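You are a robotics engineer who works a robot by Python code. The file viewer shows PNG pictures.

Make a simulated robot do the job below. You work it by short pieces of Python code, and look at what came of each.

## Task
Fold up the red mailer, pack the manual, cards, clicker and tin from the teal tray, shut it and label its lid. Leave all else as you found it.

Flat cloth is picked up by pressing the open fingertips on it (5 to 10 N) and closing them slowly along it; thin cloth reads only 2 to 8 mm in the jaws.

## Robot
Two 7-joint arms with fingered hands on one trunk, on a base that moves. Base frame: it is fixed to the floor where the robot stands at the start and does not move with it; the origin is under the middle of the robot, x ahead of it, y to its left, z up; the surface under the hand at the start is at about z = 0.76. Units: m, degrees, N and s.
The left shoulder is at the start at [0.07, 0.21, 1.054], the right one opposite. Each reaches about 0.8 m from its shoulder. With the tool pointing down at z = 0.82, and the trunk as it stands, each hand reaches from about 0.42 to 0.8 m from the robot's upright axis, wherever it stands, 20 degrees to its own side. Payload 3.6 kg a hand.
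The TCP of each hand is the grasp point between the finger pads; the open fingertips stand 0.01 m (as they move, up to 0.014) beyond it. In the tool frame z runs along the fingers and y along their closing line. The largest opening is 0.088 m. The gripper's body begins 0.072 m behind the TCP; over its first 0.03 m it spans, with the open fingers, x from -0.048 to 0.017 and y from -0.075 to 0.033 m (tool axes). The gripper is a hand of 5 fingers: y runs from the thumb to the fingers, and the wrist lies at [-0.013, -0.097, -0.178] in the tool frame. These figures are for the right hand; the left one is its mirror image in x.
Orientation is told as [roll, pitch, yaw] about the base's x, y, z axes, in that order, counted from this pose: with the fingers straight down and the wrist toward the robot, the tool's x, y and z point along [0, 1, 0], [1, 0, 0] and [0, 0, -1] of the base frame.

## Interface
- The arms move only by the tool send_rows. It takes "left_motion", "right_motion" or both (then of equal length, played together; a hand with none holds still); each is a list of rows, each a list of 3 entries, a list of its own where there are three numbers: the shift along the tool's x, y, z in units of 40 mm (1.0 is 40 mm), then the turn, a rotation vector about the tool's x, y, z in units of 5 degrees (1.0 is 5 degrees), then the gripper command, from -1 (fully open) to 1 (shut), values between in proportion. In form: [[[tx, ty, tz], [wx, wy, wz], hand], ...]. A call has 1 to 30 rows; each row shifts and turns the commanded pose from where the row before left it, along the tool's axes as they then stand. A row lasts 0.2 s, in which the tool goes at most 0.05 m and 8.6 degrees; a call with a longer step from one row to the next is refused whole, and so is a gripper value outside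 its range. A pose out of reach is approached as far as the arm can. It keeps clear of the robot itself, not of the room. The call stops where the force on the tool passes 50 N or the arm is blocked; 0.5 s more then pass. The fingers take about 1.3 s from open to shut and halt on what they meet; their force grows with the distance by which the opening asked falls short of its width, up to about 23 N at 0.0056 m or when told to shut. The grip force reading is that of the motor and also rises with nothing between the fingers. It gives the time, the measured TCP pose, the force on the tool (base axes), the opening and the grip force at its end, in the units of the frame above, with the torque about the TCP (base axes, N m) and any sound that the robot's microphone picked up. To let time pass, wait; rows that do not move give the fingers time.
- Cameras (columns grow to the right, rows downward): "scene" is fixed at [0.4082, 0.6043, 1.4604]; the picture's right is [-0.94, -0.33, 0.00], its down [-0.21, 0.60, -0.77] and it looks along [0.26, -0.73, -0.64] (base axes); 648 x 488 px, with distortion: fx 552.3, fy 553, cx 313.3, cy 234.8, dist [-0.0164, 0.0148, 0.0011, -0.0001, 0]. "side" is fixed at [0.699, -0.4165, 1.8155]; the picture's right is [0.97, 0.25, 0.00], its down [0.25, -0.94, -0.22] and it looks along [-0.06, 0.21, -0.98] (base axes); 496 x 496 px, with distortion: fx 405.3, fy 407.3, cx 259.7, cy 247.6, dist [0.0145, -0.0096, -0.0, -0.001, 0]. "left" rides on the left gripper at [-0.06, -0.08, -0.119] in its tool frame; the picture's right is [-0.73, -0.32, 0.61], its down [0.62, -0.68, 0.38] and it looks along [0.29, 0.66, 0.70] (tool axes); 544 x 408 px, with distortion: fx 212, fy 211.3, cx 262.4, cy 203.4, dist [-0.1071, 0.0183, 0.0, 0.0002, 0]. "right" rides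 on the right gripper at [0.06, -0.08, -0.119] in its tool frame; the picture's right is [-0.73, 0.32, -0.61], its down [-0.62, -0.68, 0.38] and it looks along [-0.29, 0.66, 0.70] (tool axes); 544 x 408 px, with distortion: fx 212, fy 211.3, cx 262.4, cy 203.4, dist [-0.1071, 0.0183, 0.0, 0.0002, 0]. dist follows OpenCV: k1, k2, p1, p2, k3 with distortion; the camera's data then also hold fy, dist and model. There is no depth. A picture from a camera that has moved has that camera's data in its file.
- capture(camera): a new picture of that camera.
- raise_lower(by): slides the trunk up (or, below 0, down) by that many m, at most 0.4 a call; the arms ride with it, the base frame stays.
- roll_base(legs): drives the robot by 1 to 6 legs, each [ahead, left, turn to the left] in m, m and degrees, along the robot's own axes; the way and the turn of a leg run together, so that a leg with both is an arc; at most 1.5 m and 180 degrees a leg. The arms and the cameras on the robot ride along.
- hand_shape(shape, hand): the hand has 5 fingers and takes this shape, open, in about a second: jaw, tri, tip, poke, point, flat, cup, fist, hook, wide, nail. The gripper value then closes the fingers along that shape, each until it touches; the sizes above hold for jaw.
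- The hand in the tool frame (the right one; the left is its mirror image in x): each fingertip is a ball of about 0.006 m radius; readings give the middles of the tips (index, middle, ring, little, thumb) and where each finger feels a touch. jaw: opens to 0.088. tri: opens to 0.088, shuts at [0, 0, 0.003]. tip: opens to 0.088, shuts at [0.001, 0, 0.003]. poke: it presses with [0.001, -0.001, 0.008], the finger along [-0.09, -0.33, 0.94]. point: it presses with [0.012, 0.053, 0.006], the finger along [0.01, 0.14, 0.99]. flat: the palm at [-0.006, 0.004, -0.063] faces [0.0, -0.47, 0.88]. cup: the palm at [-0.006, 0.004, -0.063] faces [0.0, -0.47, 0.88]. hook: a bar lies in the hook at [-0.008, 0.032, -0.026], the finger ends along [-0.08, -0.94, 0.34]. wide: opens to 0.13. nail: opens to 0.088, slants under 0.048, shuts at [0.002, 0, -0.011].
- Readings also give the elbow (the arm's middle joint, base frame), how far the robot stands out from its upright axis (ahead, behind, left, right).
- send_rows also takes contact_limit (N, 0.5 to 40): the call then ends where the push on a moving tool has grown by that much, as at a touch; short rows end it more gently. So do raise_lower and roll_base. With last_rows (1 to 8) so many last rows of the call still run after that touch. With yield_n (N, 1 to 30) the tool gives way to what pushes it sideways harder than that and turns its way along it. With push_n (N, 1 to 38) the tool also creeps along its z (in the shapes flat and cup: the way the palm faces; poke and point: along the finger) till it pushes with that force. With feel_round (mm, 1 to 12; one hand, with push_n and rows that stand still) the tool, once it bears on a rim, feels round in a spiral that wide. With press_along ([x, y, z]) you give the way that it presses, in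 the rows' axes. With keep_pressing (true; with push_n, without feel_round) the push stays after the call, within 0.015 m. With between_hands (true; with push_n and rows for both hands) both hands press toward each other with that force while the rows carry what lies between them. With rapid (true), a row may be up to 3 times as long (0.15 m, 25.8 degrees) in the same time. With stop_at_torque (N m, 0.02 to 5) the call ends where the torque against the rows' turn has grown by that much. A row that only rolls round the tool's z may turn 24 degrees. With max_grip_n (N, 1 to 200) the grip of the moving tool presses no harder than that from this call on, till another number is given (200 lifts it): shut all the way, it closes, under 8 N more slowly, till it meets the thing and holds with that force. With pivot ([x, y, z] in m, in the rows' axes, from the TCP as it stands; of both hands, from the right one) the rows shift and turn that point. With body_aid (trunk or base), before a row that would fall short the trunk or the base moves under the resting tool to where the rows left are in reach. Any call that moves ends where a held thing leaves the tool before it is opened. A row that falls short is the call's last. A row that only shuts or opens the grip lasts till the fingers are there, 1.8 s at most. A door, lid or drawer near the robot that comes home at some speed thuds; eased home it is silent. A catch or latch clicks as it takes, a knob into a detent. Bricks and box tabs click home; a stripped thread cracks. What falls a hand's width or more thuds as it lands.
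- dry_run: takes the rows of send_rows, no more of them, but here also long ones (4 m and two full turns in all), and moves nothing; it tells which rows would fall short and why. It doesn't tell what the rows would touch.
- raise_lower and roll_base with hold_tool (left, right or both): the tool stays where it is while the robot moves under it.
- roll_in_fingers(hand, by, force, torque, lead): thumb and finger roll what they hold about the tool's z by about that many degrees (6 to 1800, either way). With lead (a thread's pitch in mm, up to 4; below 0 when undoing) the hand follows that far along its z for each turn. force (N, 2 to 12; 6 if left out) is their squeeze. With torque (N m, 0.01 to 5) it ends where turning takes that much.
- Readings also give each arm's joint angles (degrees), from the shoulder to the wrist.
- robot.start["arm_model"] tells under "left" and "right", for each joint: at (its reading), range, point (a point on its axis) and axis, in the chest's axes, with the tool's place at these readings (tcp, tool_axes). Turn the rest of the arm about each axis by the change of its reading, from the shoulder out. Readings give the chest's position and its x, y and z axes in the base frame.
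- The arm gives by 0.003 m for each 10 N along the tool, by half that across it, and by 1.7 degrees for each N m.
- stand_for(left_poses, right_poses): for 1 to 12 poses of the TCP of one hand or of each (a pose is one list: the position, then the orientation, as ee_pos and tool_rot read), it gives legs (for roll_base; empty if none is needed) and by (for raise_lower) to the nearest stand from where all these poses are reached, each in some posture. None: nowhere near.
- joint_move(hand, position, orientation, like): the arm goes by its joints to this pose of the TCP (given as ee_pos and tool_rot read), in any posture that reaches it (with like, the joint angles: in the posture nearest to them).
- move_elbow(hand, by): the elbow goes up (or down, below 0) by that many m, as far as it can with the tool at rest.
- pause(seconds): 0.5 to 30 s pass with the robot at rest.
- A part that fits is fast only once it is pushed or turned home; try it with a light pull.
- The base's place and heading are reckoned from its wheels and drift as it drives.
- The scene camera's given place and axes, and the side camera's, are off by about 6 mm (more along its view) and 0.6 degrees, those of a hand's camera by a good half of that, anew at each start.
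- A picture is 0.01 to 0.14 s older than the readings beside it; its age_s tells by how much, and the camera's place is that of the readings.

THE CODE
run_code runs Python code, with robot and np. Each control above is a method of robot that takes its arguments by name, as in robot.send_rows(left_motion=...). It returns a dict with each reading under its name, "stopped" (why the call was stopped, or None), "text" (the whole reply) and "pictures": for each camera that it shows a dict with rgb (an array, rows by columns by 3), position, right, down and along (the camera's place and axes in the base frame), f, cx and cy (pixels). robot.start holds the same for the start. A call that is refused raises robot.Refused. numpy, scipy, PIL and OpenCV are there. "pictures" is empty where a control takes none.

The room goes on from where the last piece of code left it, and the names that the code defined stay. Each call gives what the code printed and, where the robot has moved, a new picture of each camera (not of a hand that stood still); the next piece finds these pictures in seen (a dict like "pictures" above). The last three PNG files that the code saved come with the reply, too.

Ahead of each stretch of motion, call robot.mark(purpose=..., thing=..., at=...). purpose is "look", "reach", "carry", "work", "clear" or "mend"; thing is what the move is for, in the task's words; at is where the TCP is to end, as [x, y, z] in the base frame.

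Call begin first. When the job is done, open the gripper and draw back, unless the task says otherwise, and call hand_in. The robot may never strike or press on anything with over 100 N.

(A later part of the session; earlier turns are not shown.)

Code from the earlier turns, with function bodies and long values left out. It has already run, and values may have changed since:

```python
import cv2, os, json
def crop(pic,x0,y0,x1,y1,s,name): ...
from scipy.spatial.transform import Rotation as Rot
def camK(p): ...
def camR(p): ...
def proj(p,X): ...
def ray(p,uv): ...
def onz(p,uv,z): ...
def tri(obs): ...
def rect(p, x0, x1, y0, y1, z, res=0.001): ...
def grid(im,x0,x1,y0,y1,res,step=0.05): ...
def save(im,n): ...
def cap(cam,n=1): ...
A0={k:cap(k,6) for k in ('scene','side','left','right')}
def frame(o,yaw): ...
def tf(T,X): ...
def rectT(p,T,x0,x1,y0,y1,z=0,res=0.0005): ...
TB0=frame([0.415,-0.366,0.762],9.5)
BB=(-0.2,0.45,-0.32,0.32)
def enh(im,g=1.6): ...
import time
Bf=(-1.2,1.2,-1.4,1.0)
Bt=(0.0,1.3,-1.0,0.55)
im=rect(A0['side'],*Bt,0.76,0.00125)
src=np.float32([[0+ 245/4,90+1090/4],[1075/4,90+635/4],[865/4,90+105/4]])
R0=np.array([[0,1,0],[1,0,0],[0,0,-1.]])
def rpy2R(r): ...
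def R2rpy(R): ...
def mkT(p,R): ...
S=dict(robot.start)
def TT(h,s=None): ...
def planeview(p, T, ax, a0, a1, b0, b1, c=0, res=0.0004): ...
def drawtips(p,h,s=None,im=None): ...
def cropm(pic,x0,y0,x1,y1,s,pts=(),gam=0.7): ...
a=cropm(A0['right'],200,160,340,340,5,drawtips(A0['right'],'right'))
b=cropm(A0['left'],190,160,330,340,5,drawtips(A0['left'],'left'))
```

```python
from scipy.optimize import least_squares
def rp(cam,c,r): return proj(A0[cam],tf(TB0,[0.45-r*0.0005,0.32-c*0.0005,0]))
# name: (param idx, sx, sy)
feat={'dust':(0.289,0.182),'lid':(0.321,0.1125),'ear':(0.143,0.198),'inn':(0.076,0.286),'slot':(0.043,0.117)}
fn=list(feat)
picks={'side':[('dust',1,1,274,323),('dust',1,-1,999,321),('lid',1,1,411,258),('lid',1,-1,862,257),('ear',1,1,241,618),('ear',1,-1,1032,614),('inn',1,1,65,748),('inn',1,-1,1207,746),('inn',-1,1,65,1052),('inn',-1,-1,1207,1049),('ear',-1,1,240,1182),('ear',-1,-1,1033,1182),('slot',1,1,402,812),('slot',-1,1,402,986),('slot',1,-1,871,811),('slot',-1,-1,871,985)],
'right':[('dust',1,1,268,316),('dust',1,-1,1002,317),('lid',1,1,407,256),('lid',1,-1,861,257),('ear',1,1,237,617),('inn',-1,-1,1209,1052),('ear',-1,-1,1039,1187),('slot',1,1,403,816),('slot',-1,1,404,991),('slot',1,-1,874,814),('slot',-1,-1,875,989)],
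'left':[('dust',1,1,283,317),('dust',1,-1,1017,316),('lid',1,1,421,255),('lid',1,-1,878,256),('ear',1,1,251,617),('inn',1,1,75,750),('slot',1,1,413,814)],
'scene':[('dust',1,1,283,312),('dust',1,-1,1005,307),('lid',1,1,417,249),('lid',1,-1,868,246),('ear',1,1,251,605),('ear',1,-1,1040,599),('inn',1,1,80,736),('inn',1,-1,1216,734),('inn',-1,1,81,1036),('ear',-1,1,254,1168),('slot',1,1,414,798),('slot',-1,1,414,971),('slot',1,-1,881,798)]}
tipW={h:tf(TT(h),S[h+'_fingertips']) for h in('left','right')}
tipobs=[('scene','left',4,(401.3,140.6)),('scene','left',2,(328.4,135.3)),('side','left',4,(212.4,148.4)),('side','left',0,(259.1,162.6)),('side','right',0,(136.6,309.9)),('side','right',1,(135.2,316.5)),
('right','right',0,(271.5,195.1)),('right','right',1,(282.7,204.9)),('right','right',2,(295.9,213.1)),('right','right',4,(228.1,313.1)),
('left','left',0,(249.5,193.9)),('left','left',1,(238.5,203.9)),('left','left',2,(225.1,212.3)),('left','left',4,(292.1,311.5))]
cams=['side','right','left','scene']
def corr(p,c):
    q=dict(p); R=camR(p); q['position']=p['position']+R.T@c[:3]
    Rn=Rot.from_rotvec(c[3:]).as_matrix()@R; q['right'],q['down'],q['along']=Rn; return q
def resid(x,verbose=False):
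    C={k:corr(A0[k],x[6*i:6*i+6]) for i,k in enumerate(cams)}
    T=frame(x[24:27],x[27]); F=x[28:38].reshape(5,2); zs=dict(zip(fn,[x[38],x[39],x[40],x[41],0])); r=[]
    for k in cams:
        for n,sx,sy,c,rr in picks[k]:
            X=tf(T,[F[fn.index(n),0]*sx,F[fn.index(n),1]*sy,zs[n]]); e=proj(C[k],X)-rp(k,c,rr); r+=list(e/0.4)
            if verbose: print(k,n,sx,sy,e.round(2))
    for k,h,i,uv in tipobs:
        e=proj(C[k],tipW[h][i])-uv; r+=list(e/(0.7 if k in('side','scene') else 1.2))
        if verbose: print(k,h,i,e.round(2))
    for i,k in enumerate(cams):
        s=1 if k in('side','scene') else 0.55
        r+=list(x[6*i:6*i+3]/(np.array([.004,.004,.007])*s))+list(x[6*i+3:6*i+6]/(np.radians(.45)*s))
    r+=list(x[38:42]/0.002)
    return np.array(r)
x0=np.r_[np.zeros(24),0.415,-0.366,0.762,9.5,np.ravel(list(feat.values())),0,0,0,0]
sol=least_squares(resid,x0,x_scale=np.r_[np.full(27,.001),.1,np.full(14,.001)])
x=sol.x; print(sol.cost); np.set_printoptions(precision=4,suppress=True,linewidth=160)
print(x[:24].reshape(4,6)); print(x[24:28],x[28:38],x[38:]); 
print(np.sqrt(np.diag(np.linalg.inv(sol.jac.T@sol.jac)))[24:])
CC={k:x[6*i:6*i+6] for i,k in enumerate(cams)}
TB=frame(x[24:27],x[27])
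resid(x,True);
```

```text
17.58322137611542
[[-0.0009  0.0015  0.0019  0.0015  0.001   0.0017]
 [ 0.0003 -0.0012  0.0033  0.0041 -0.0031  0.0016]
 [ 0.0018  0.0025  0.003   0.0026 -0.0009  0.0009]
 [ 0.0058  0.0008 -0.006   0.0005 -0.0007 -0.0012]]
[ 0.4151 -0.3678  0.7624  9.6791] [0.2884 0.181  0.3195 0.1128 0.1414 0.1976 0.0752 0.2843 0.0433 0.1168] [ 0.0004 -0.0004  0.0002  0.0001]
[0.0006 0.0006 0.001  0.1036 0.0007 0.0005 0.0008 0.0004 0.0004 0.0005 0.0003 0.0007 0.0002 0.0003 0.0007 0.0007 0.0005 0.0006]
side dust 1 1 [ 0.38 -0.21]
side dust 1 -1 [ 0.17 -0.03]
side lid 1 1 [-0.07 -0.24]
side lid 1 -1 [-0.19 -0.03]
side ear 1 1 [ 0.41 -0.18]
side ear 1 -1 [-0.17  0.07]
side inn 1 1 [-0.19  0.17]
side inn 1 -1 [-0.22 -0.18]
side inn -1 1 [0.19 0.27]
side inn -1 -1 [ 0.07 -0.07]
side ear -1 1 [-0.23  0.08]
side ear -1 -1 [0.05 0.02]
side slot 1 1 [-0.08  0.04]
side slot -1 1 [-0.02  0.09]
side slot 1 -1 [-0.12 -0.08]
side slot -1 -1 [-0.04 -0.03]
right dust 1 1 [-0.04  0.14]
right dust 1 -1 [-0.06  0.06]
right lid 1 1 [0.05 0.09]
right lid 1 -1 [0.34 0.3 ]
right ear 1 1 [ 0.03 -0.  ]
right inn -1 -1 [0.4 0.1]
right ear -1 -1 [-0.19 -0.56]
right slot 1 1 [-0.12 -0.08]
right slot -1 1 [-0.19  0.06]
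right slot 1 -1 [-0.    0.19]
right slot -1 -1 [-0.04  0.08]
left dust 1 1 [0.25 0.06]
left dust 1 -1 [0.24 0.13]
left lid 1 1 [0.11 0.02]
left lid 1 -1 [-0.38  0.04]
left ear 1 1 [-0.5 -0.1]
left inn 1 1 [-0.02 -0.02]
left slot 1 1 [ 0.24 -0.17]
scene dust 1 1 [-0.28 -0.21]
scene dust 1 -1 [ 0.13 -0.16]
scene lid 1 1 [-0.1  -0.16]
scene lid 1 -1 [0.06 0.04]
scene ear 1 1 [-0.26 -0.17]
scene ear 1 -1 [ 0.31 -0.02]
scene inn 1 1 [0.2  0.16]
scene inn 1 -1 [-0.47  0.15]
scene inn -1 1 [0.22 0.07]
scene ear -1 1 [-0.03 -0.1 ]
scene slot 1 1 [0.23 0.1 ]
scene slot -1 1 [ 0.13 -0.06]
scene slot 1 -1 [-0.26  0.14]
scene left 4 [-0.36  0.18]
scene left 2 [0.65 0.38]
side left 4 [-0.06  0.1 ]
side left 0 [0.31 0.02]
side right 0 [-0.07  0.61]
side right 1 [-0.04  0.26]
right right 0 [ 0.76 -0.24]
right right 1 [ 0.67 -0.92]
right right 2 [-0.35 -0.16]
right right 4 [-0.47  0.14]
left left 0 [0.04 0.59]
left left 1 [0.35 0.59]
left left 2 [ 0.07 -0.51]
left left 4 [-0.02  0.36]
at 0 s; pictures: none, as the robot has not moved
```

```python
AM=robot.start['arm_model']
def rotax(a,th):
    K=np.array([[0,-a[2],a[1]],[a[2],0,-a[0]],[-a[1],a[0],0]]); return np.eye(3)+np.sin(th)*K+(1-np.cos(th))*K@K
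ARM={}
for h in('left','right'):
    m=AM[h]; ax=np.array(m['axis']); ax/=np.linalg.norm(ax,axis=1,keepdims=True)
    Rt=np.array(m['tool_axes']).T; u,s,vt=np.linalg.svd(Rt)
    ARM[h]=dict(q0=np.radians(m['at']),lo=np.radians(np.array(m['range'])[:,0]),hi=np.radians(np.array(m['range'])[:,1]),pt=np.array(m['point']),ax=ax,tcp=np.array(m['tcp']),R=u@vt)
def fk(h,q):
    a=ARM[h]; R=np.eye(3); t=np.zeros(3); pts=[]; axs=[]
    for i in range(7):
        pts.append(R@a['pt'][i]+t); axs.append(R@a['ax'][i])
        Ri=rotax(a['ax'][i],q[i]-a['q0'][i]); t=t+R@(a['pt'][i]-Ri@a['pt'][i]); R=R@Ri
    return R@a['tcp']+t,R@a['R'],np.array(pts),np.array(axs)
def ik(h,Tc,q,it=60,center=0.05):
    a=ARM[h]; q=q.copy(); mid=(a['lo']+a['hi'])/2; half=(a['hi']-a['lo'])/2
    for k in range(it):
        p,R,pts,axs=fk(h,q); e=np.r_[Tc[:3,3]-p,0.3*Rot.from_matrix(Tc[:3,:3]@R.T).as_rotvec()]
        J=np.r_[np.cross(axs,p-pts).T,0.3*axs.T]
        Ji=J.T@np.linalg.inv(J@J.T+1e-4*np.eye(6)); dq=Ji@e
        if k<it-8: dq+=(np.eye(7)-Ji@J)@(-center*((q-mid)/half)**5*6)
        n=np.abs(dq).max(); dq*=min(1,0.3/max(n,1e-9))
        q=np.clip(q+dq,a['lo'],a['hi'])
    p,R,pts,axs=fk(h,q)
    err=np.linalg.norm(Tc[:3,3]-p)+0.3*np.linalg.norm(Rot.from_matrix(Tc[:3,:3]@R.T).as_rotvec())
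    return q,err,np.degrees(np.minimum(q-a['lo'],a['hi']-q).min()),pts
for h in('left','right'):
    print(np.round(fk(h,ARM[h]['q0'])[2],3)); 
    pts=ARM[h]['pt']; print(np.linalg.norm(pts[3]-pts[1]),np.linalg.norm(pts[5]-pts[3]))
# table frame
def ccap(p,cam): return corr(p,CC[cam])
C0={k:ccap(A0[k],k) for k in A0}
def rp2(c,r): return onz(C0['side'],proj(A0['side'],[1.3-r*0.00125,0.55-c*0.00125,0.76]),0.7605)
cn=[rp2(65,637),rp2(872,925),rp2(1051,425),rp2(251,111)]; print(np.array(cn))
TTab=frame([*cn[1][:2],0.7605],-19.65)
Bt=(-0.1,0.72,-0.12,1.12)
save(grid(rectT(C0['side'],TTab,*Bt,0,0.001),*Bt,0.001),'a.png')
save(grid(rectT(C0['scene'],TTab,*Bt,0,0.001),*Bt,0.001),'b.png')
Bf=(-1.2,1.2,-2.2,0.6)
save(grid(rect(C0['scene'],*Bf,0.0,0.0025),*Bf,0.0025,0.2),'c.png')
```

```text
[[ 0.068  0.144  0.   ]
 [ 0.068  0.212  0.   ]
 [ 0.146  0.215  0.047]
 [ 0.333  0.192  0.155]
 [ 0.389  0.116  0.177]
 [ 0.46  -0.069  0.191]
 [ 0.493 -0.069  0.147]]
0.3081732467298224 0.29264487010709755
[[ 0.068 -0.141  0.   ]
 [ 0.068 -0.209  0.001]
 [ 0.064 -0.26   0.077]
 [ 0.077 -0.396  0.245]
 [ 0.146 -0.427  0.184]
 [ 0.266 -0.444  0.027]
 [ 0.299 -0.444 -0.017]]
0.3081923587631595 0.292666943811562
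[[ 0.502   0.4621  0.7605]
 [ 0.1444 -0.5437  0.7605]
 [ 0.7685 -0.7658  0.7605]
 [ 1.1576  0.2319  0.7605]]
at 0 s; pictures: a.png, b.png, c.png
```

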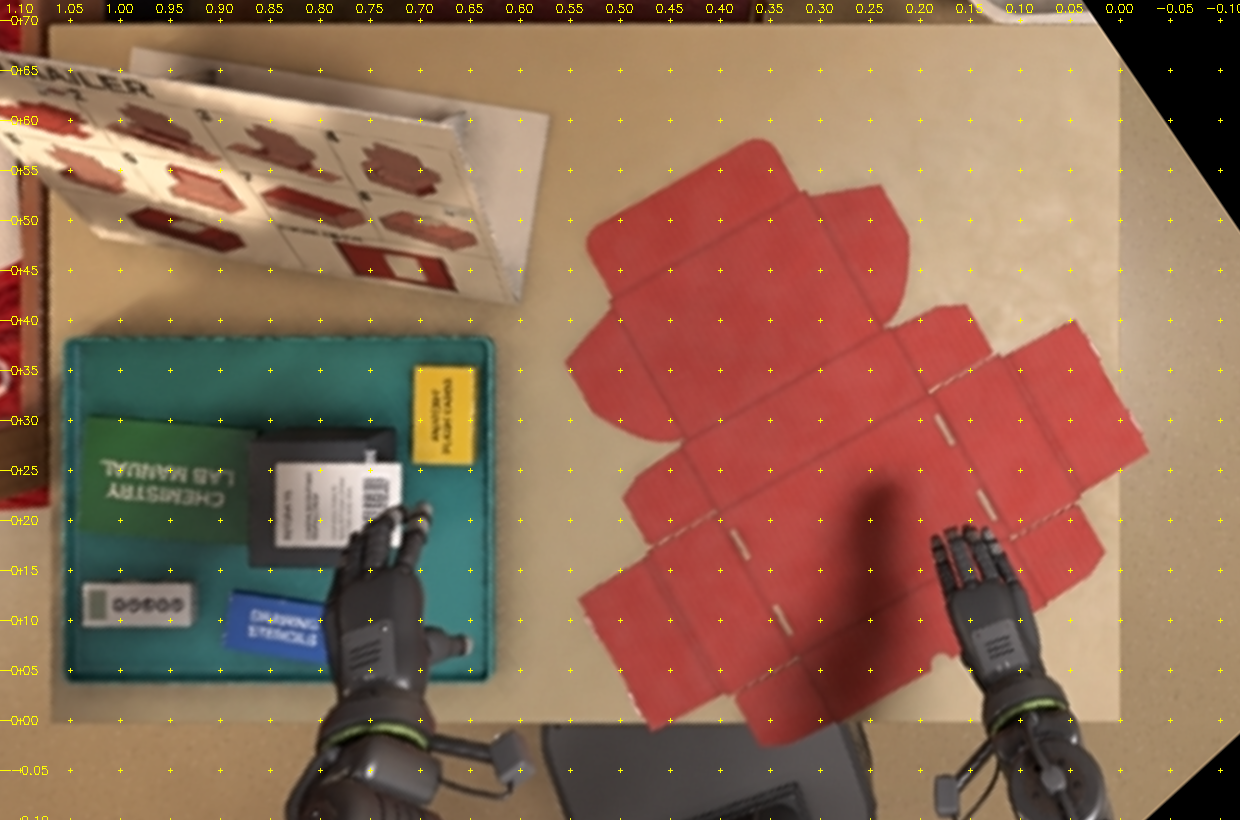

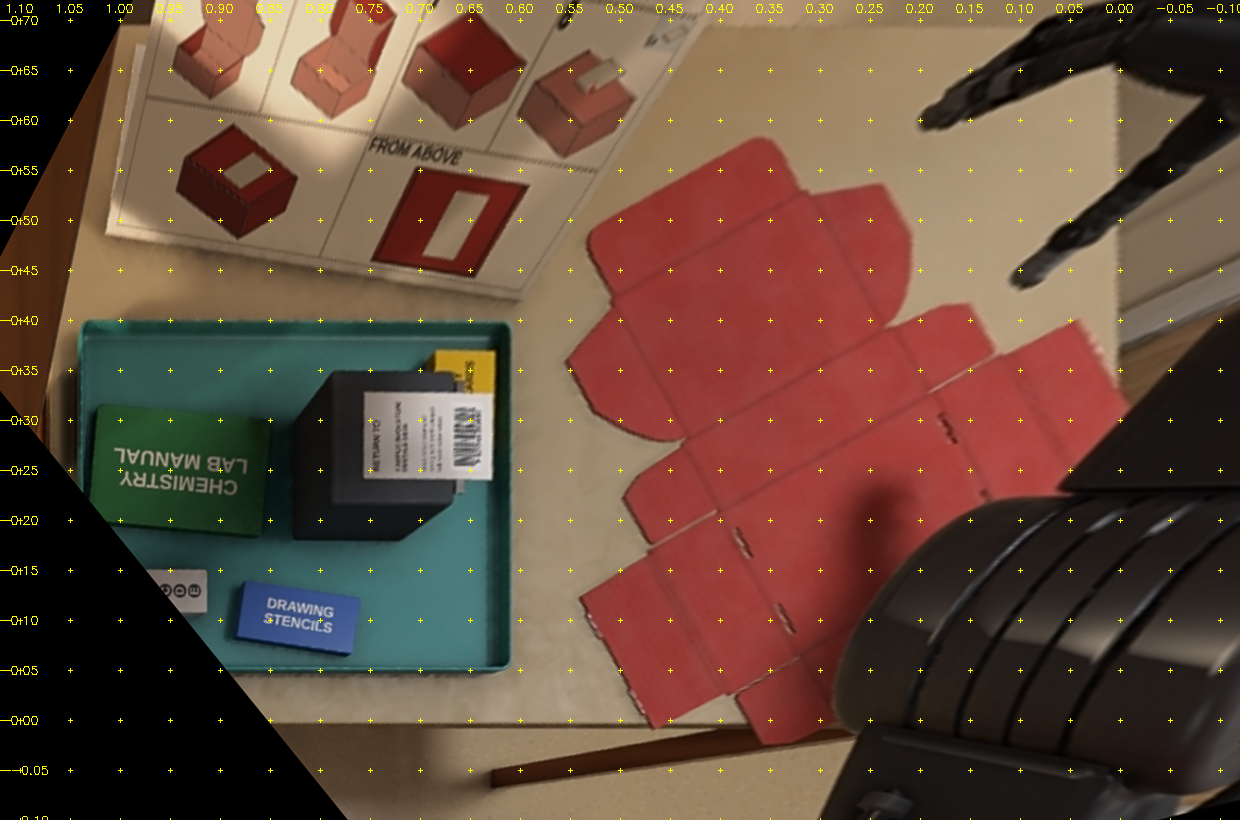

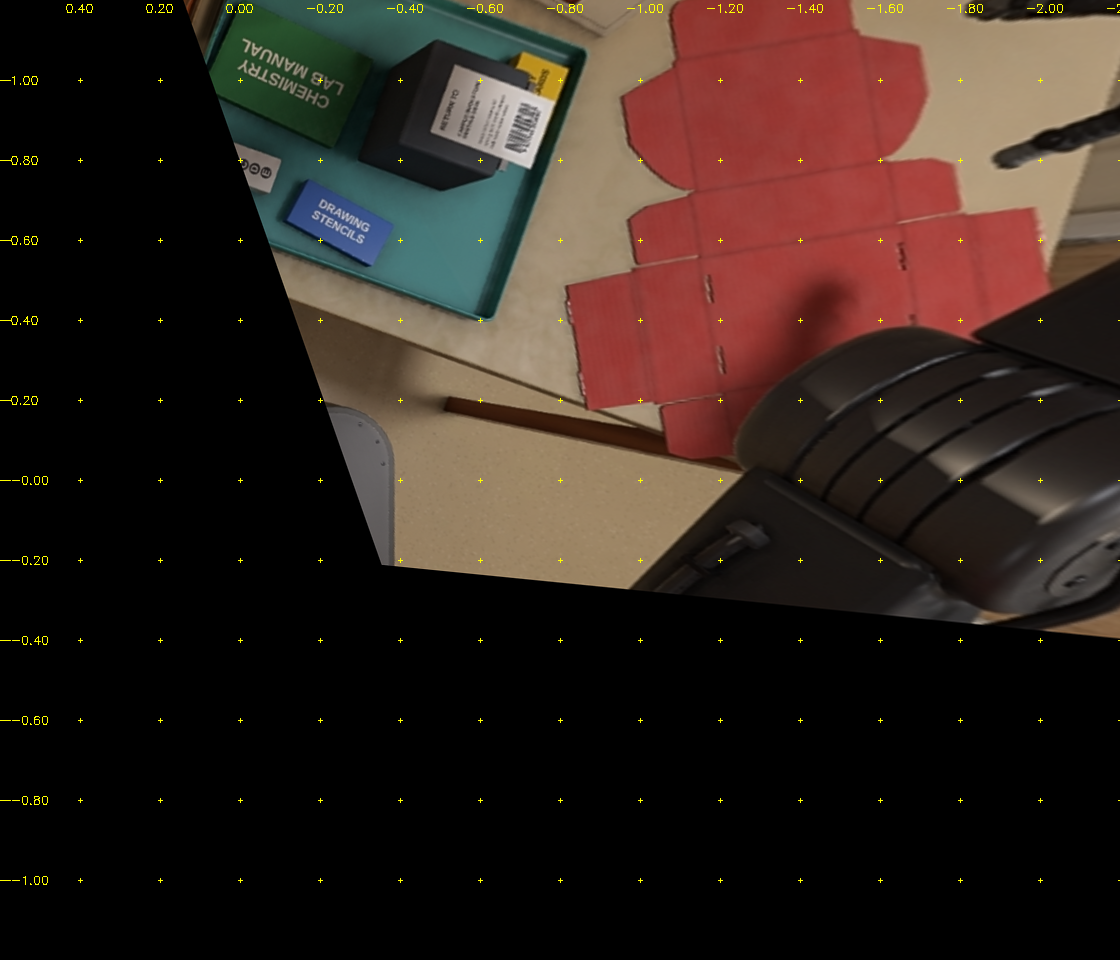

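```python
def ori(yaw,lean=0,roll=0): return rpy2R([roll,-lean,yaw])
def P_(F,pt,yaw,lean=0,roll=0,off=(0,0,0)):
    R=F[:3,:3]@ori(yaw,lean,roll); return mkT(tf(F,pt)-R@np.array(off,float),R)
TBg=TTab@frame([0.068,0.125,0.002],4)
WR=(-0.009,0.074,-0.012); WL=(0.009,0.074,-0.012)
keys={'right':[('fw0',P_(TBg,[-0.145,-0.04,-0.012],10,10,0,WR)),('fw1',P_(TBg,[-0.06,-0.04,0.06],10,0,0,WR)),
 ('lid0',P_(TBg,[0.22,-0.16,-0.012],75,15,0,WR)),('lid1',P_(TBg,[0.1,-0.08,0.11],95,0,0,WR)),('lid2',P_(TBg,[0.03,-0.08,0.1],110,0,0,WR)),
 ('earb',P_(TBg,[0.115,-0.17,0.03],100,0,0,WR)),('earb1',P_(TBg,[0.045,-0.1,0.03],90,0,0,WR)),('earf',P_(TBg,[-0.1,-0.18,0.03],30,0,0,WR)),
 ('sw0',P_(TBg,[0,-0.265,-0.012],90,15,0,WR)),('sw1',P_(TBg,[0,-0.125,0.14],90,0,0,WR)),('sw2',P_(TBg,[0,-0.119,0.035],90,0,0))],
 'left':[('hold0',P_(TB,[0,0.05,0.01],-60)),('hold1',P_(TBg,[0,0.05,0.01],-60)),('hold2',P_(TBg,[0,0.1,0.01],-90)),
 ('earb',P_(TBg,[0.115,0.17,0.03],-100,0,0,WL)),('earf',P_(TBg,[-0.1,0.18,0.03],-30,0,0,WL)),('sw0',P_(TBg,[-0.06,0.26,-0.012],-20,15,0,WL)),('sw1',P_(TBg,[0,0.125,0.14],-90,0,0,WL)),('sw2',P_(TBg,[0,0.119,0.035],-90,0,0))]}
rng=np.random.default_rng(0)
def torso_clear(pts):
    out=9
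    for t in np.linspace(0,1,5):
        for p in (pts[3]*(1-t)+pts[5]*t, pts[5]*(1-t)+pts[6]*t):
            d=np.maximum(np.abs(p-[0,0,-0.3])-[0.11,0.13,0.42],0); out=min(out,np.linalg.norm(d)-0.05)
    return out
seeds={h:[np.radians(s) for s in ([2.7,146,-43,129,36,5,91],[30,60,-60,90,0,0,0],[60,40,-90,80,60,-40,40],[0,70,-20,100,-60,20,0],[20,30,0,90,90,0,-90])] for h in ARM}
def best(h,T,chest):
    Tc=np.linalg.inv(chest)@T; b=(-99,None)
    for s in seeds[h]:
        q,e,m,pts=ik(h,Tc,s,30)
        sc=min(m,torso_clear(pts)*500) if e<0.002 else -e*500
        if sc>b[0]: b=(sc,q,pts)
        if sc>20: break
    return b
t0=time.time()
for Xr in(-0.33,-0.39,-0.45):
  for Yr in(0.06,0.14):
    for hz in(1.05,1.15,1.25):
        ch=TTab@frame([Xr,Yr,hz-0.7605],0)
        print(Xr,Yr,hz,[[int(best(h,T,ch)[0]) for n,T in keys[h]] for h in('right','left')])
print(time.time()-t0)
```

```text
-0.33 0.06 1.05 [[-1, -22, 30, 20, 23, 17, 22, -99, 23, 16, 29], [31, 12, 23, 11, -99, 3, 22, 22]]
-0.33 0.06 1.15 [[-25, -7, 9, 19, 21, 21, 28, -30, 25, 23, 31], [41, 23, 33, 17, -18, 20, 21, 30]]
-0.33 0.06 1.25 [[-25, -12, -32, 23, 24, 19, 32, 14, 20, 30, 37], [54, 39, 42, 17, 16, 31, 32, 41]]
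-0.33 0.14 1.05 [[-66, -80, 18, 20, 15, 9, 18, -98, 11, 20, 23], [25, 15, 22, 20, -99, -38, 17, 20]]
-0.33 0.14 1.15 [[-25, -14, -9, 28, 22, 13, 24, -5, 12, 19, 29], [33, 25, 32, 26, -52, 13, 19, 29]]
-0.33 0.14 1.25 [[-25, 5, -37, 31, 27, 9, 26, 17, -1, 26, 35], [44, 39, 44, 28, 12, 35, 28, 42]]
-0.39 0.06 1.05 [[-25, 3, -9, 19, 15, 6, 18, -70, 17, 15, 22], [34, 25, 24, 4, -68, 7, 19, 21]]
-0.39 0.06 1.15 [[-25, -3, -29, 24, 21, 5, 20, 2, 17, 19, 27], [44, 35, 31, 6, 2, 23, 22, 28]]
-0.39 0.06 1.25 [[-25, -2, -57, 25, 23, -19, 28, 20, -4, 25, 31], [56, 51, 35, -13, 20, 35, 28, 33]]
-0.39 0.14 1.05 [[-55, -30, -17, 12, 9, -6, 28, -40, 5, 18, 19], [29, 27, 34, 13, -99, -10, 15, 31]]
-0.39 0.14 1.15 [[-17, -26, -36, 18, 15, -28, 30, 5, 2, 26, 24], [37, 34, 33, 17, -13, 16, 23, 31]]
-0.39 0.14 1.25 [[-17, 11, -62, 20, 17, -25, 34, 23, -25, 29, 20], [48, 44, 38, -1, 16, 38, 30, 37]]
-0.45 0.06 1.05 [[-7, 9, -40, 3, 4, -25, 27, 0, 9, 23, 19], [35, 35, 20, -29, -10, 13, 15, 20]]
-0.45 0.06 1.15 [[-7, 1, -59, 5, 8, -30, 29, 11, 1, 24, 22], [46, 43, 21, -24, 9, 29, 25, 23]]
-0.45 0.06 1.25 [[-1, 4, -86, -12, -1, -48, 23, 28, -27, 26, 28], [45, 54, 30, -40, 26, 50, 32, 29]]
-0.45 0.14 1.05 [[-12, 3, -46, -4, -1, -37, 19, 3, -28, 13, 24], [32, 31, 23, -2, -41, 5, 18, 21]]
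-0.45 0.14 1.15 [[12, 2, -64, 0, 3, -39, 22, 14, -37, 21, 26], [41, 38, 28, -12, 5, 22, 19, 26]]
-0.45 0.14 1.25 [[11, 11, -92, -12, -10, -55, 15, 31, -47, 27, 33], [48, 49, 21, -29, 23, 44, 24, 30]]
22.232959508895874
at 0 s; pictures: none, as the robot has not moved
```

```python
keys['right']=[('fw0',P_(TBg,[-0.135,-0.02,-0.014],45,35,0,WR)),('fw0b',P_(TBg,[-0.135,-0.02,-0.014],60,40,0,WR)),('fw0c',P_(TBg,[-0.135,-0.02,-0.014],45,15,0,WR)),('fw1',P_(TBg,[-0.10,-0.02,0.05],50,15,0,WR)),('fw2',P_(TBg,[-0.05,-0.02,0.05],50,0,0,WR)),
 ('lid0',P_(TBg,[0.21,-0.155,-0.012],65,20,0,WR)),('lid1',P_(TBg,[0.1,-0.08,0.11],95,0,0,WR)),('lid2',P_(TBg,[0.03,-0.08,0.1],110,0,0,WR)),
 ('earb',P_(TBg,[0.115,-0.17,0.03],95,0,0,WR)),('earb1',P_(TBg,[0.045,-0.1,0.03],90,0,0,WR)),('earf',P_(TBg,[-0.1,-0.18,0.03],55,0,0,WR)),
 ('sw0',P_(TBg,[0,-0.265,-0.012],85,15,0,WR)),('sw1',P_(TBg,[0,-0.125,0.14],90,0,0,WR)),('sw2',P_(TBg,[0,-0.119,0.035],90,0,0))]
keys['left'][4]=('earf',P_(TBg,[-0.1,0.18,0.03],-55,0,0,WL))
keys['left'][5]=('sw0',P_(TBg,[-0.055,0.25,-0.012],-45,30,0,WL))
print([n for n,T in keys['right']],[n for n,T in keys['left']])
for Xr,Yr,hd in((-0.34,0.08,0),(-0.36,0.08,4),(-0.36,0.12,4),(-0.36,0.04,8),(-0.38,0.08,10),(-0.38,0.04,4)):
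    for hz in(1.12,1.2):
        ch=TTab@frame([Xr,Yr,hz-0.7605],hd)
        print(Xr,Yr,hd,hz,[[int(best(h,T,ch)[0]) for n,T in keys[h]] for h in('right','left')])
```

```text
['fw0', 'fw0b', 'fw0c', 'fw1', 'fw2', 'lid0', 'lid1', 'lid2', 'earb', 'earb1', 'earf', 'sw0', 'sw1', 'sw2'] ['hold0', 'hold1', 'hold2', 'earb', 'earf', 'sw0', 'sw1', 'sw2']
-0.34 0.08 0 1.12 [[-8, 19, -8, -7, 3, 40, 23, 25, 22, 25, 1, 26, 19, 28], [38, 21, 31, 17, 1, 21, 20, 29]]
-0.34 0.08 0 1.2 [[-8, 19, -7, 13, 14, -4, 25, 26, 23, 28, 14, 25, 25, 33], [46, 32, 39, 19, 13, 41, 28, 37]]
-0.36 0.08 4 1.12 [[-1, 25, -1, -5, 3, 37, 26, 24, 20, 25, 2, 26, 19, 29], [38, 29, 30, 12, 4, 38, 17, 28]]
-0.36 0.08 4 1.2 [[-1, 25, -1, 13, 15, -7, 28, 28, 21, 28, 15, 24, 25, 33], [46, 39, 34, 12, 17, 47, 24, 33]]
-0.36 0.12 4 1.12 [[11, 29, 5, -12, 1, 31, 25, 20, 16, 21, 6, 19, 17, 28], [34, 30, 31, 17, 1, 32, 20, 29]]
-0.36 0.12 4 1.2 [[11, 20, 11, 12, 13, -11, 29, 24, 17, 25, 18, 16, 23, 32], [42, 37, 36, 18, 13, 50, 26, 34]]
-0.36 0.04 8 1.12 [[-15, 15, -7, -1, 4, 42, 21, 24, 26, 28, -8, 33, 22, 34], [41, 32, 26, 4, 11, 44, 23, 24]]
-0.36 0.04 8 1.2 [[-15, 15, -7, 14, 15, 21, 23, 25, 28, 32, 11, 32, 29, 36], [49, 42, 30, -12, 22, 42, 25, 28]]
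-0.38 0.08 10 1.12 [[5, 29, 5, -8, 3, 36, 27, 22, 19, 26, 3, 25, 19, 30], [38, 35, 26, 3, 10, 41, 18, 24]]
-0.38 0.08 10 1.2 [[5, 25, 5, 13, 14, -7, 31, 27, 21, 21, 15, 23, 27, 35], [46, 42, 29, -12, 21, 50, 20, 28]]
-0.38 0.04 4 1.12 [[-2, 26, 6, 3, 10, 37, 26, 25, 21, 25, 3, 29, 20, 28], [42, 33, 27, 2, 12, 42, 24, 24]]
-0.38 0.04 4 1.2 [[-2, 26, 6, 17, 20, -13, 28, 28, 20, 28, 15, 27, 25, 32], [50, 43, 31, -8, 23, 41, 28, 29]]
at 0 s; pictures: none, as the robot has not moved
```

```python
from scipy.interpolate import PchipInterpolator, CubicSpline
from scipy.spatial.transform import RotationSpline
GR={'left':-1.0,'right':-1.0}
def upd(r,quiet=False):
    global S
    S={**S,**{k:v for k,v in r.items() if k not in('pictures',)}}
    if not quiet:
        for l in r['text'].split('\n'):
            if not any(w in l for w in('fingertips:','chest','stands out','_shape','trunk travel')): print(l)
    return r
def leg_to(x,y,hd):
    rx,ry,rh=S['robot x, y, heading']; th=np.radians(hd-rh); c,s=np.cos(np.radians(rh)),np.sin(np.radians(rh))
    d=np.array([c*(x-rx)+s*(y-ry),-s*(x-rx)+c*(y-ry)])
    if abs(th)>1e-4:
        V=np.array([[np.sin(th),-(1-np.cos(th))],[1-np.cos(th),np.sin(th)]])/th; d=np.linalg.solve(V,d)
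    return [float(d[0]),float(d[1]),float(np.degrees(th))]
g=tf(TTab,[-0.36,0.09,0]); leg=leg_to(g[0],g[1],-15.65); print(g,leg)
robot.mark(purpose='reach',thing='red mailer',at=[0.41,-0.32,0.78])
upd(robot.raise_lower(by=0.12),True)
r=upd(robot.roll_base(legs=[leg])); print(S['chest position'])
```

```text
[-0.1644 -0.3379  0.7605] [-0.12033287582597535, -0.35819512760382594, -15.85]
t: 5.2
left_ee_pos: [0.3501, -0.5732, 1.1848]
left_tool_rot: [0.2, 0.1, -16.3]
left_force: [-0.1, 0.7, 0.9]
left_torque: [0.0, -0.01, 0.0]
left_width: 0.0878
left_grasp_force: 0.1
left_joint angles: [120.7, 1.6, -97.2, 71.6, 86.3, -81.0, 70.6]
left_elbow: [0.2103, -0.2436, 1.3282]
right_ee_pos: [0.0646, -0.8522, 1.0196]
right_tool_rot: [0.2, 0.2, -16.4]
right_force: [1.0, -0.5, 0.0]
right_torque: [0.01, 0.03, 0.04]
right_width: 0.0875
right_grasp_force: 0.1
right_joint angles: [2.6, 146.3, -43.1, 129.4, 36.7, 5.1, 90.9]
right_elbow: [-0.2009, -0.7322, 1.4178]
robot x, y, heading: [-0.1637, -0.3308, -16.3]
[-0.1628, -0.3335, 1.1743]
at 5 s; pictures: scene, right, left, side
```

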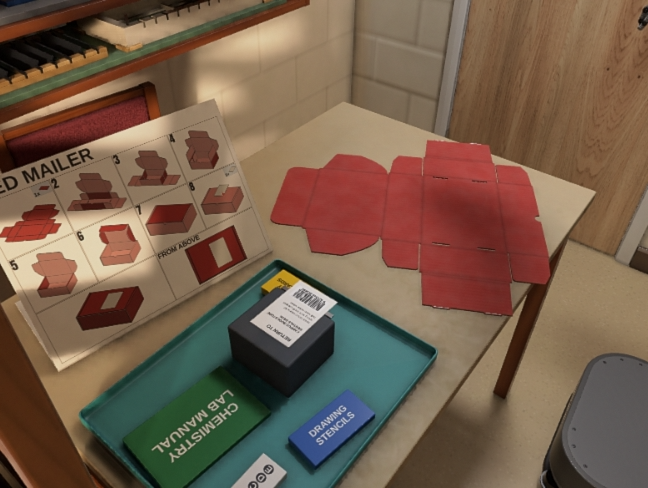

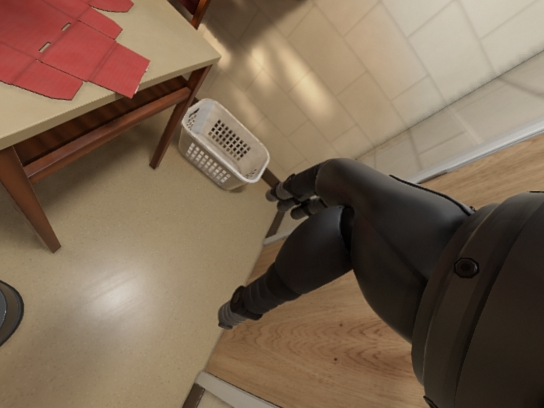

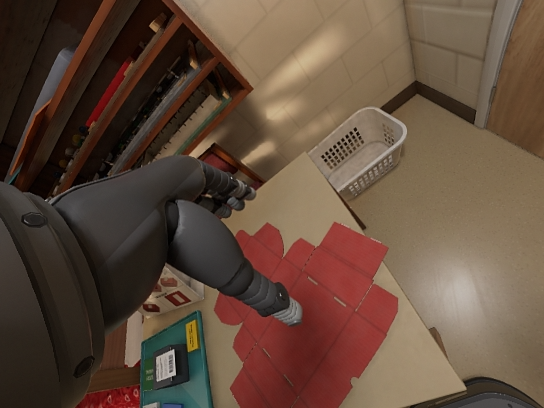

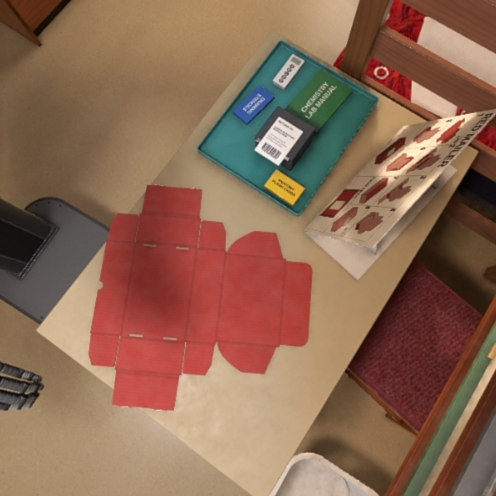

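```python
a_,b_,H_=0.0818,0.1222,0.0783
def mir(pl,sx=1,sy=1): return [(x*sx,y*sy) for x,y in pl]
PAN={}
def addp(n,par,hp,hax,poly): PAN[n]=dict(par=par,hp=np.array([*hp,-0.001]),ax=np.array([*hax,0.]),poly=np.array([[x,y,0] for x,y in poly]))
addp('base',None,(0,0),(1,0),[(a_,b_),(a_,-b_),(-a_,-b_),(-a_,b_)])
w_=0.1205; xt=a_+H_
addp('front','base',(-a_,0),(0,1),[(-a_,w_),(-a_,-w_),(-xt,-w_),(-xt,-0.011),(-xt+0.008,-0.008),(-xt+0.011,0),(-xt+0.008,0.008),(-xt,0.011),(-xt,w_)])
addp('back','base',(a_,0),(0,-1),[(a_,w_),(a_,-w_),(xt,-w_),(xt,w_)])
addp('lid','back',(xt,0),(0,-1),[(xt,0.1128),(xt,-0.1128),(0.3195,-0.1128),(0.3195,0.1128)])
addp('tuck','lid',(0.3195,0),(0,-1),[(0.3195,0.107),(0.3195,-0.107),(0.372,-0.107),(0.386,-0.1015),(0.392,-0.087),(0.392,0.087),(0.386,0.1015),(0.372,0.107)])
earp=[(0.0845,w_),(0.0845,0.192),(0.089,0.1976),(0.1414,0.1976),(0.1535,0.173),(0.1575,w_)]
dustp=[(0.1635,0.1128),(0.167,0.129),(0.178,0.146),(0.199,0.164),(0.231,0.181),(0.2884,0.181),(0.3125,0.1128)]
for s,n in((1,'L'),(-1,'R')):
    addp('ef'+n,'front',(0,s*w_),(s,0),mir(earp,-1,s)); addp('eb'+n,'back',(0,s*w_),(s,0),mir(earp,1,s))
    addp('dust'+n,'lid',(0,s*0.1128),(s,0),mir(dustp,1,s))
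    addp('out'+n,'base',(0,s*b_),(s,0),mir([(a_,b_),(a_,0.2015),(-a_,0.2015),(-a_,b_)],1,s))
    addp('top'+n,'out'+n,(0,s*0.2015),(s,0),mir([(0.0785,0.2015),(0.0785,0.208),(-0.0785,0.208),(-0.0785,0.2015)],1,s))
    addp('in'+n,'top'+n,(0,s*0.208),(s,0),mir([(0.0785,0.208),(0.0752,0.2843),(-0.0752,0.2843),(-0.0785,0.208)],1,s))
def panT(ang,F):
    Ts={}
    for n,p in PAN.items():
        if p['par'] is None: Ts[n]=F; continue
        R=rotax(p['ax'],np.radians(ang.get(n,0))); Ts[n]=Ts[p['par']]@mkT(p['hp']-R@p['hp'],R)
    return Ts
def polys(ang,F):
    Ts=panT(ang,F); return {n:tf(Ts[n],PAN[n]['poly']) for n in PAN}
DR=np.eye(4)   # true world -> reckoned frame
def fix(p,cam):
    q=corr(p,CC[cam])
    if cam in('side','scene'):
        q['position']=tf(DR,q['position'])
        for k in('right','down','along'): q[k]=DR[:3,:3]@q[k]
    return q
def shot(cam,n=1): return fix(cap(cam,n),cam)
def dense(pl,n=6,closed=True):
    pl=np.asarray(pl); q=np.roll(pl,-1,0) if closed else pl[1:]
    return np.concatenate([a+(b-a)*np.linspace(0,1,n)[:,None] for a,b in zip(pl,q)])
def over(p,pls,box=None,s=3,gam=0.8,pts=(),col=(0,255,255)):
    Hh,Ww=p['rgb'].shape[:2]
    pls=list(pls.values()) if isinstance(pls,dict) else pls
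    if box is None:
        u=proj(p,np.concatenate(pls)); u=u[np.isfinite(u).all(1)]
        box=(int(max(0,u[:,0].min()-25)),int(max(0,u[:,1].min()-25)),int(min(Ww,u[:,0].max()+25)),int(min(Hh,u[:,1].max()+25)))
    x0,y0,x1,y1=box
    if s is None: s=min(1100/(x1-x0),1000/(y1-y0))
    im=cv2.resize(p['rgb'][y0:y1,x0:x1],None,fx=s,fy=s,interpolation=cv2.INTER_CUBIC); im=(255*(im/255.)**gam).astype(np.uint8)
    for pl in pls:
        u=(proj(p,dense(pl))-[x0-.5,y0-.5])*s
        for a,b in zip(u[:-1],u[1:]):
            if np.isfinite(a).all() and np.isfinite(b).all() and abs(a).max()<1e4 and abs(b).max()<1e4: cv2.line(im,tuple(np.int32(a*8)),tuple(np.int32(b*8)),col,1,cv2.LINE_AA,3)
    for X in pts:
        u=(proj(p,X)-[x0-.5,y0-.5])*s
        if np.isfinite(u).all(): cv2.drawMarker(im,(int(u[0]),int(u[1])),(0,255,0),cv2.MARKER_CROSS,9,1)
    return im
C1={k:shot(k,4) for k in('side','scene','left','right')}
pl=polys({},TB)
save(over(C1['side'],pl,s=None),'a.png'); save(over(C1['left'],pl,s=None),'b.png'); save(over(C1['right'],pl,s=None),'c.png')
```

```text
at 5 s; pictures: a.png, b.png, c.png
```

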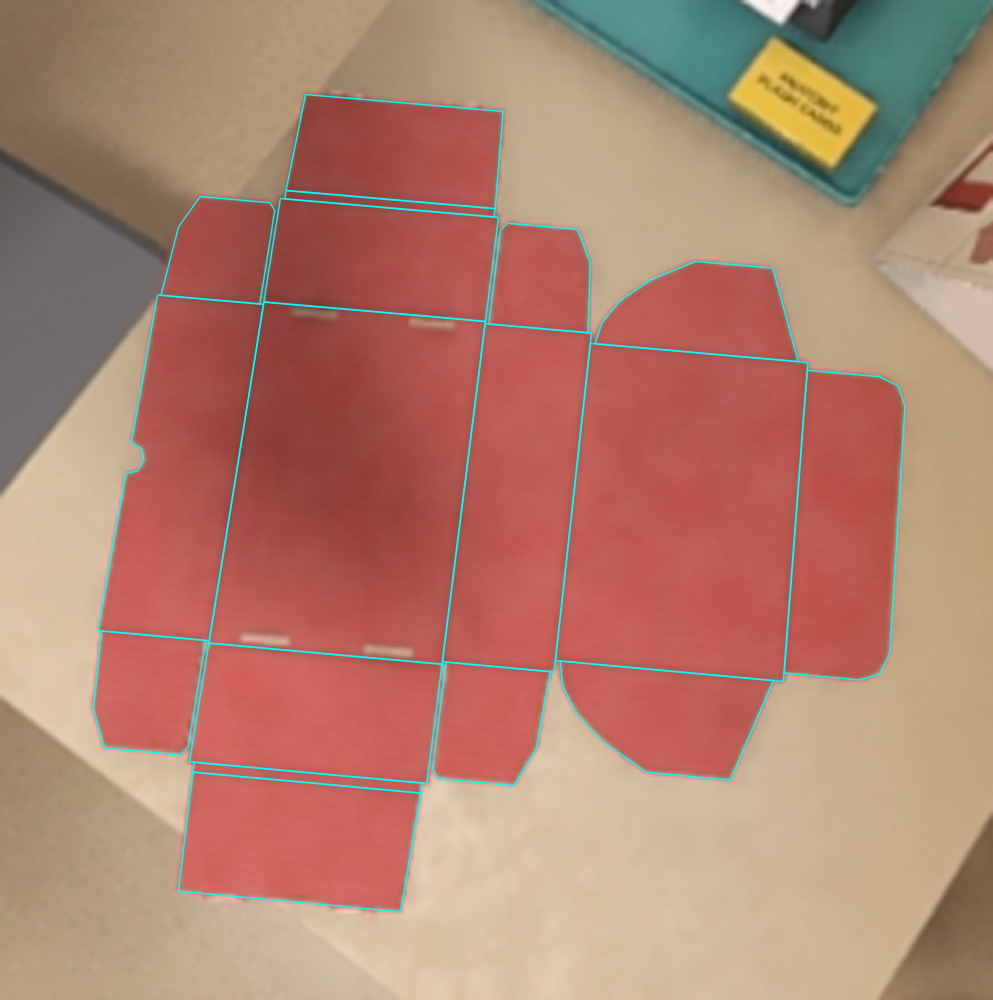

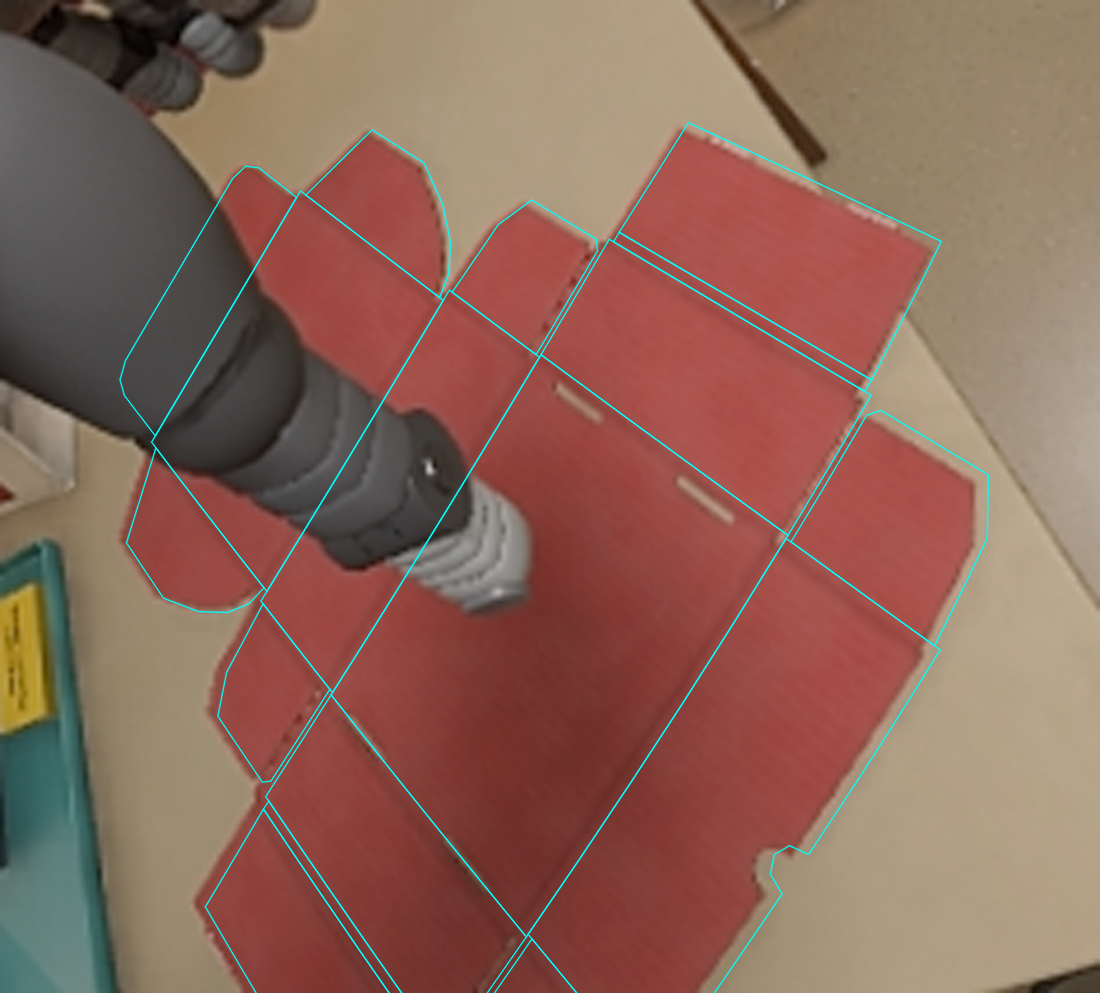

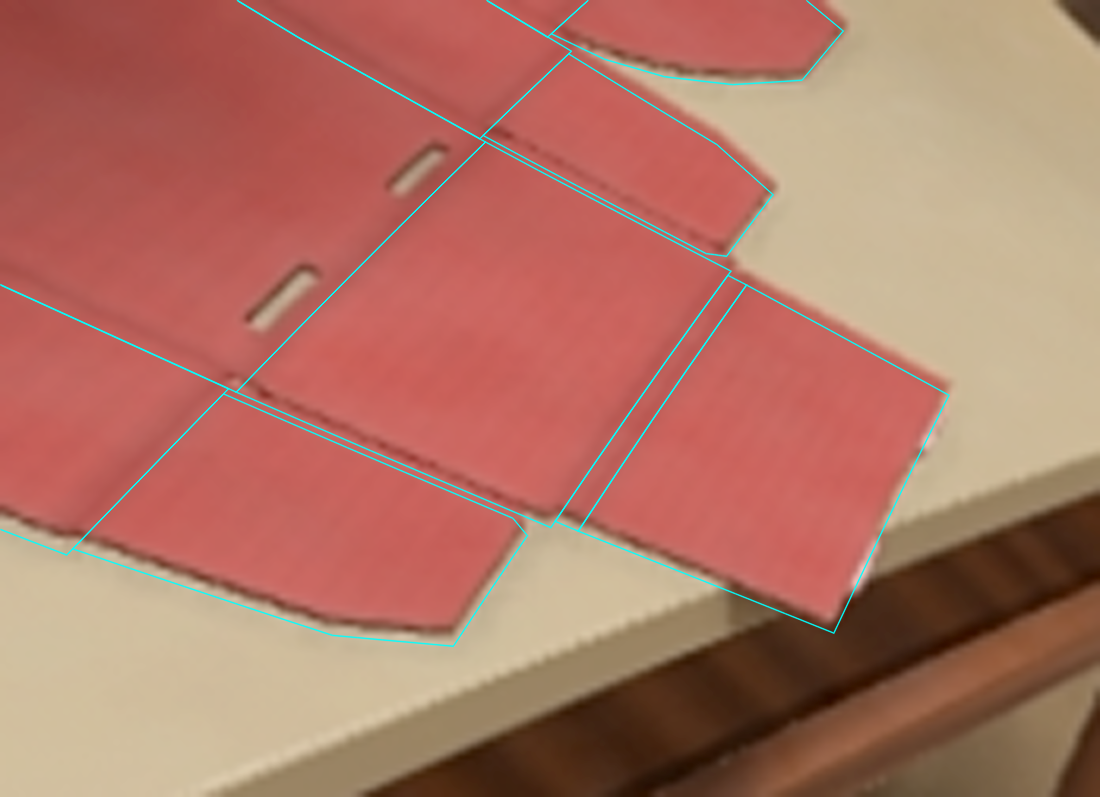

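```python
from scipy.ndimage import map_coordinates
def redmap(p):
    f=p['rgb'].astype(np.float32); return (f[...,0]-f[...,1])/(f[...,0]+f[...,1]+10)
SAMP={}
def mksamp():
    for n,p in PAN.items():
        pl=p['poly']; pts=[];tg=[]
        for a,b in zip(pl,np.roll(pl,-1,0)):
            L=np.linalg.norm(b-a); k=max(1,int(L/0.008))
            for t in (np.arange(k)+.5)/k: pts.append(a+(b-a)*t); tg.append((b-a)/L)
        SAMP[n]=(np.array(pts),np.array(tg))
mksamp()
def allsamp(ang,F):
    Ts=panT(ang,F)
    return np.concatenate([tf(Ts[n],SAMP[n][0]-[0,0,0.0005]) for n in PAN]),np.concatenate([SAMP[n][1]@Ts[n][:3,:3].T for n in PAN])
def modmask(p,ang,F,ss=2):
    m=np.zeros((p['rgb'].shape[0]*ss,p['rgb'].shape[1]*ss),np.uint8)
    for n,pl in polys(ang,F).items():
        u=proj(p,dense(pl,8)); u=u[np.isfinite(u).all(1)]
        if len(u)>2 and abs(u).max()<5e3: cv2.fillPoly(m,[np.int32(np.round((u+.5)*ss-.5))],1)
    return m
def fitbox(pics,F,ang,free=(),pose=True,rs=(8,5,3,2),prior=None,verbose=True):
    ang=dict(ang); F=F.copy(); RM=[redmap(p) for p in pics]
    for rsearch in rs:
        X,Tg=allsamp(ang,F); obs=[]
        for p,rm in zip(pics,RM):
            u=proj(p,X); t=proj(p,X+Tg*0.001)-u; t/=np.linalg.norm(t,axis=1,keepdims=True); n=np.c_[t[:,1],-t[:,0]]
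            Hh,Ww=rm.shape; ok=np.isfinite(u).all(1)&(u[:,0]>8)&(u[:,0]<Ww-8)&(u[:,1]>8)&(u[:,1]<Hh-8)
            idx=np.where(ok)[0]; u=u[idx]; n=n[idx]; m=modmask(p,ang,F)
            def ms(q): return map_coordinates(m,[(q[:,1]+.5)*2-.5,(q[:,0]+.5)*2-.5],order=0)
            A=ms(u+1.5*n)|ms(u+3.5*n); Bq=ms(u-1.5*n)|ms(u-3.5*n); k=A!=Bq; n=np.where((A>Bq)[:,None],-n,n); idx=idx[k];u=u[k];n=n[k]
            ts=np.arange(-rsearch-2,rsearch+2.01,0.25); Q=u[:,None]+ts[None,:,None]*n[:,None]
            V=map_coordinates(rm,[Q[...,1],Q[...,0]],order=1); G=map_coordinates(p['rgb'][...,0].astype(float),[Q[...,1],Q[...,0]],order=1)
            oi=[];ou=[];on=[]
            for j in range(len(idx)):
                v=V[j]; c=np.where((v[:-1]>0.25)&(v[1:]<=0.25))[0]; c=c[(c>=8)&(c<len(ts)-9)]
                if len(c)==0: continue
                c=c[np.argmin(abs(ts[c]))]; vi,vo=v[c-8],v[c+8]
                if vi<0.33 or vo>0.2: continue
                mid=(vi+vo)/2-0.12*(vi-vo); w=v[c-8:c+9]; cc=np.where((w[:-1]>mid)&(w[1:]<=mid))[0]
                if len(cc)==0: continue
                cc=cc[0]; d=ts[c-8+cc]+0.25*(w[cc]-mid)/(w[cc]-w[cc+1])
                oi.append(idx[j]); ou.append(u[j]+d*n[j]); on.append(n[j])
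            obs.append((np.array(oi,int),np.array(ou).reshape(-1,2),np.array(on).reshape(-1,2)))
        def unpack(x):
            a=dict(ang)
            for i,n in enumerate(free): a[n]=ang.get(n,0)+x[3+i]
            return (F@frame([x[0]/1000,x[1]/1000,0],x[2]) if pose else F),a
        def res(x):
            F2,a=unpack(x); X,_=allsamp(a,F2)
            return np.concatenate([((proj(p,X[i])-u)*n).sum(1) for p,(i,u,n) in zip(pics,obs) if len(i)]+[x*0.02])
        so=least_squares(res,np.zeros(3+len(free)),loss='cauchy',f_scale=max(0.5,rsearch/4))
        F,ang=unpack(so.x)
    if verbose: print('fit n',[len(o[0]) for o in obs],'mad %.2f'%np.median(abs(so.fun)),'pos',F[:3,3].round(4),'yaw %.2f'%np.degrees(np.arctan2(F[1,0],F[0,0])),{k:round(float(v),1) for k,v in ang.items()})
    return F,ang
Fs={}
for k in C1: print(k,end=' '); Fs[k],_=fitbox([C1[k]],TB,{})
Ff,_=fitbox([C1['side'],C1['scene']],TB,{}); Fh,_=fitbox([C1['left'],C1['right']],TB,{})
print(Fh@np.linalg.inv(Ff))
print(proj(C1['side'],tf(TT('right'),S['right_fingertips'])))
save(cropm(C1['side'],0,350,70,420,10,proj(C1['side'],tf(np.linalg.inv(Fh@np.linalg.inv(Ff))@TT('left'),S['left_fingertips']))),'a.png')
```

```text
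side fit n [256] mad 0.18 pos [ 0.4151 -0.3676  0.7624] yaw 9.64 {}
scene fit n [254] mad 0.28 pos [ 0.4149 -0.3663  0.7624] yaw 9.57 {}
left fit n [179] mad 0.26 pos [ 0.4191 -0.3621  0.7624] yaw 9.10 {}
right fit n [70] mad 0.20 pos [ 0.4199 -0.3658  0.7624] yaw 9.49 {}
fit n [257, 253] mad 0.21 pos [ 0.4151 -0.3674  0.7624] yaw 9.61 {}
fit n [178, 72] mad 0.29 pos [ 0.4192 -0.3625  0.7624] yaw 9.15 {}
[[ 1.      0.0079  0.      0.007 ]
 [-0.0079  1.      0.      0.0081]
 [ 0.      0.      1.      0.    ]
 [ 0.      0.      0.      1.    ]]
[[-126.543   502.4191]
 [-130.9888  510.1132]
 [-138.0535  517.601 ]
 [-152.7961  528.0518]
 [-170.3099  472.2577]]
at 5 s; pictures: a.png
```

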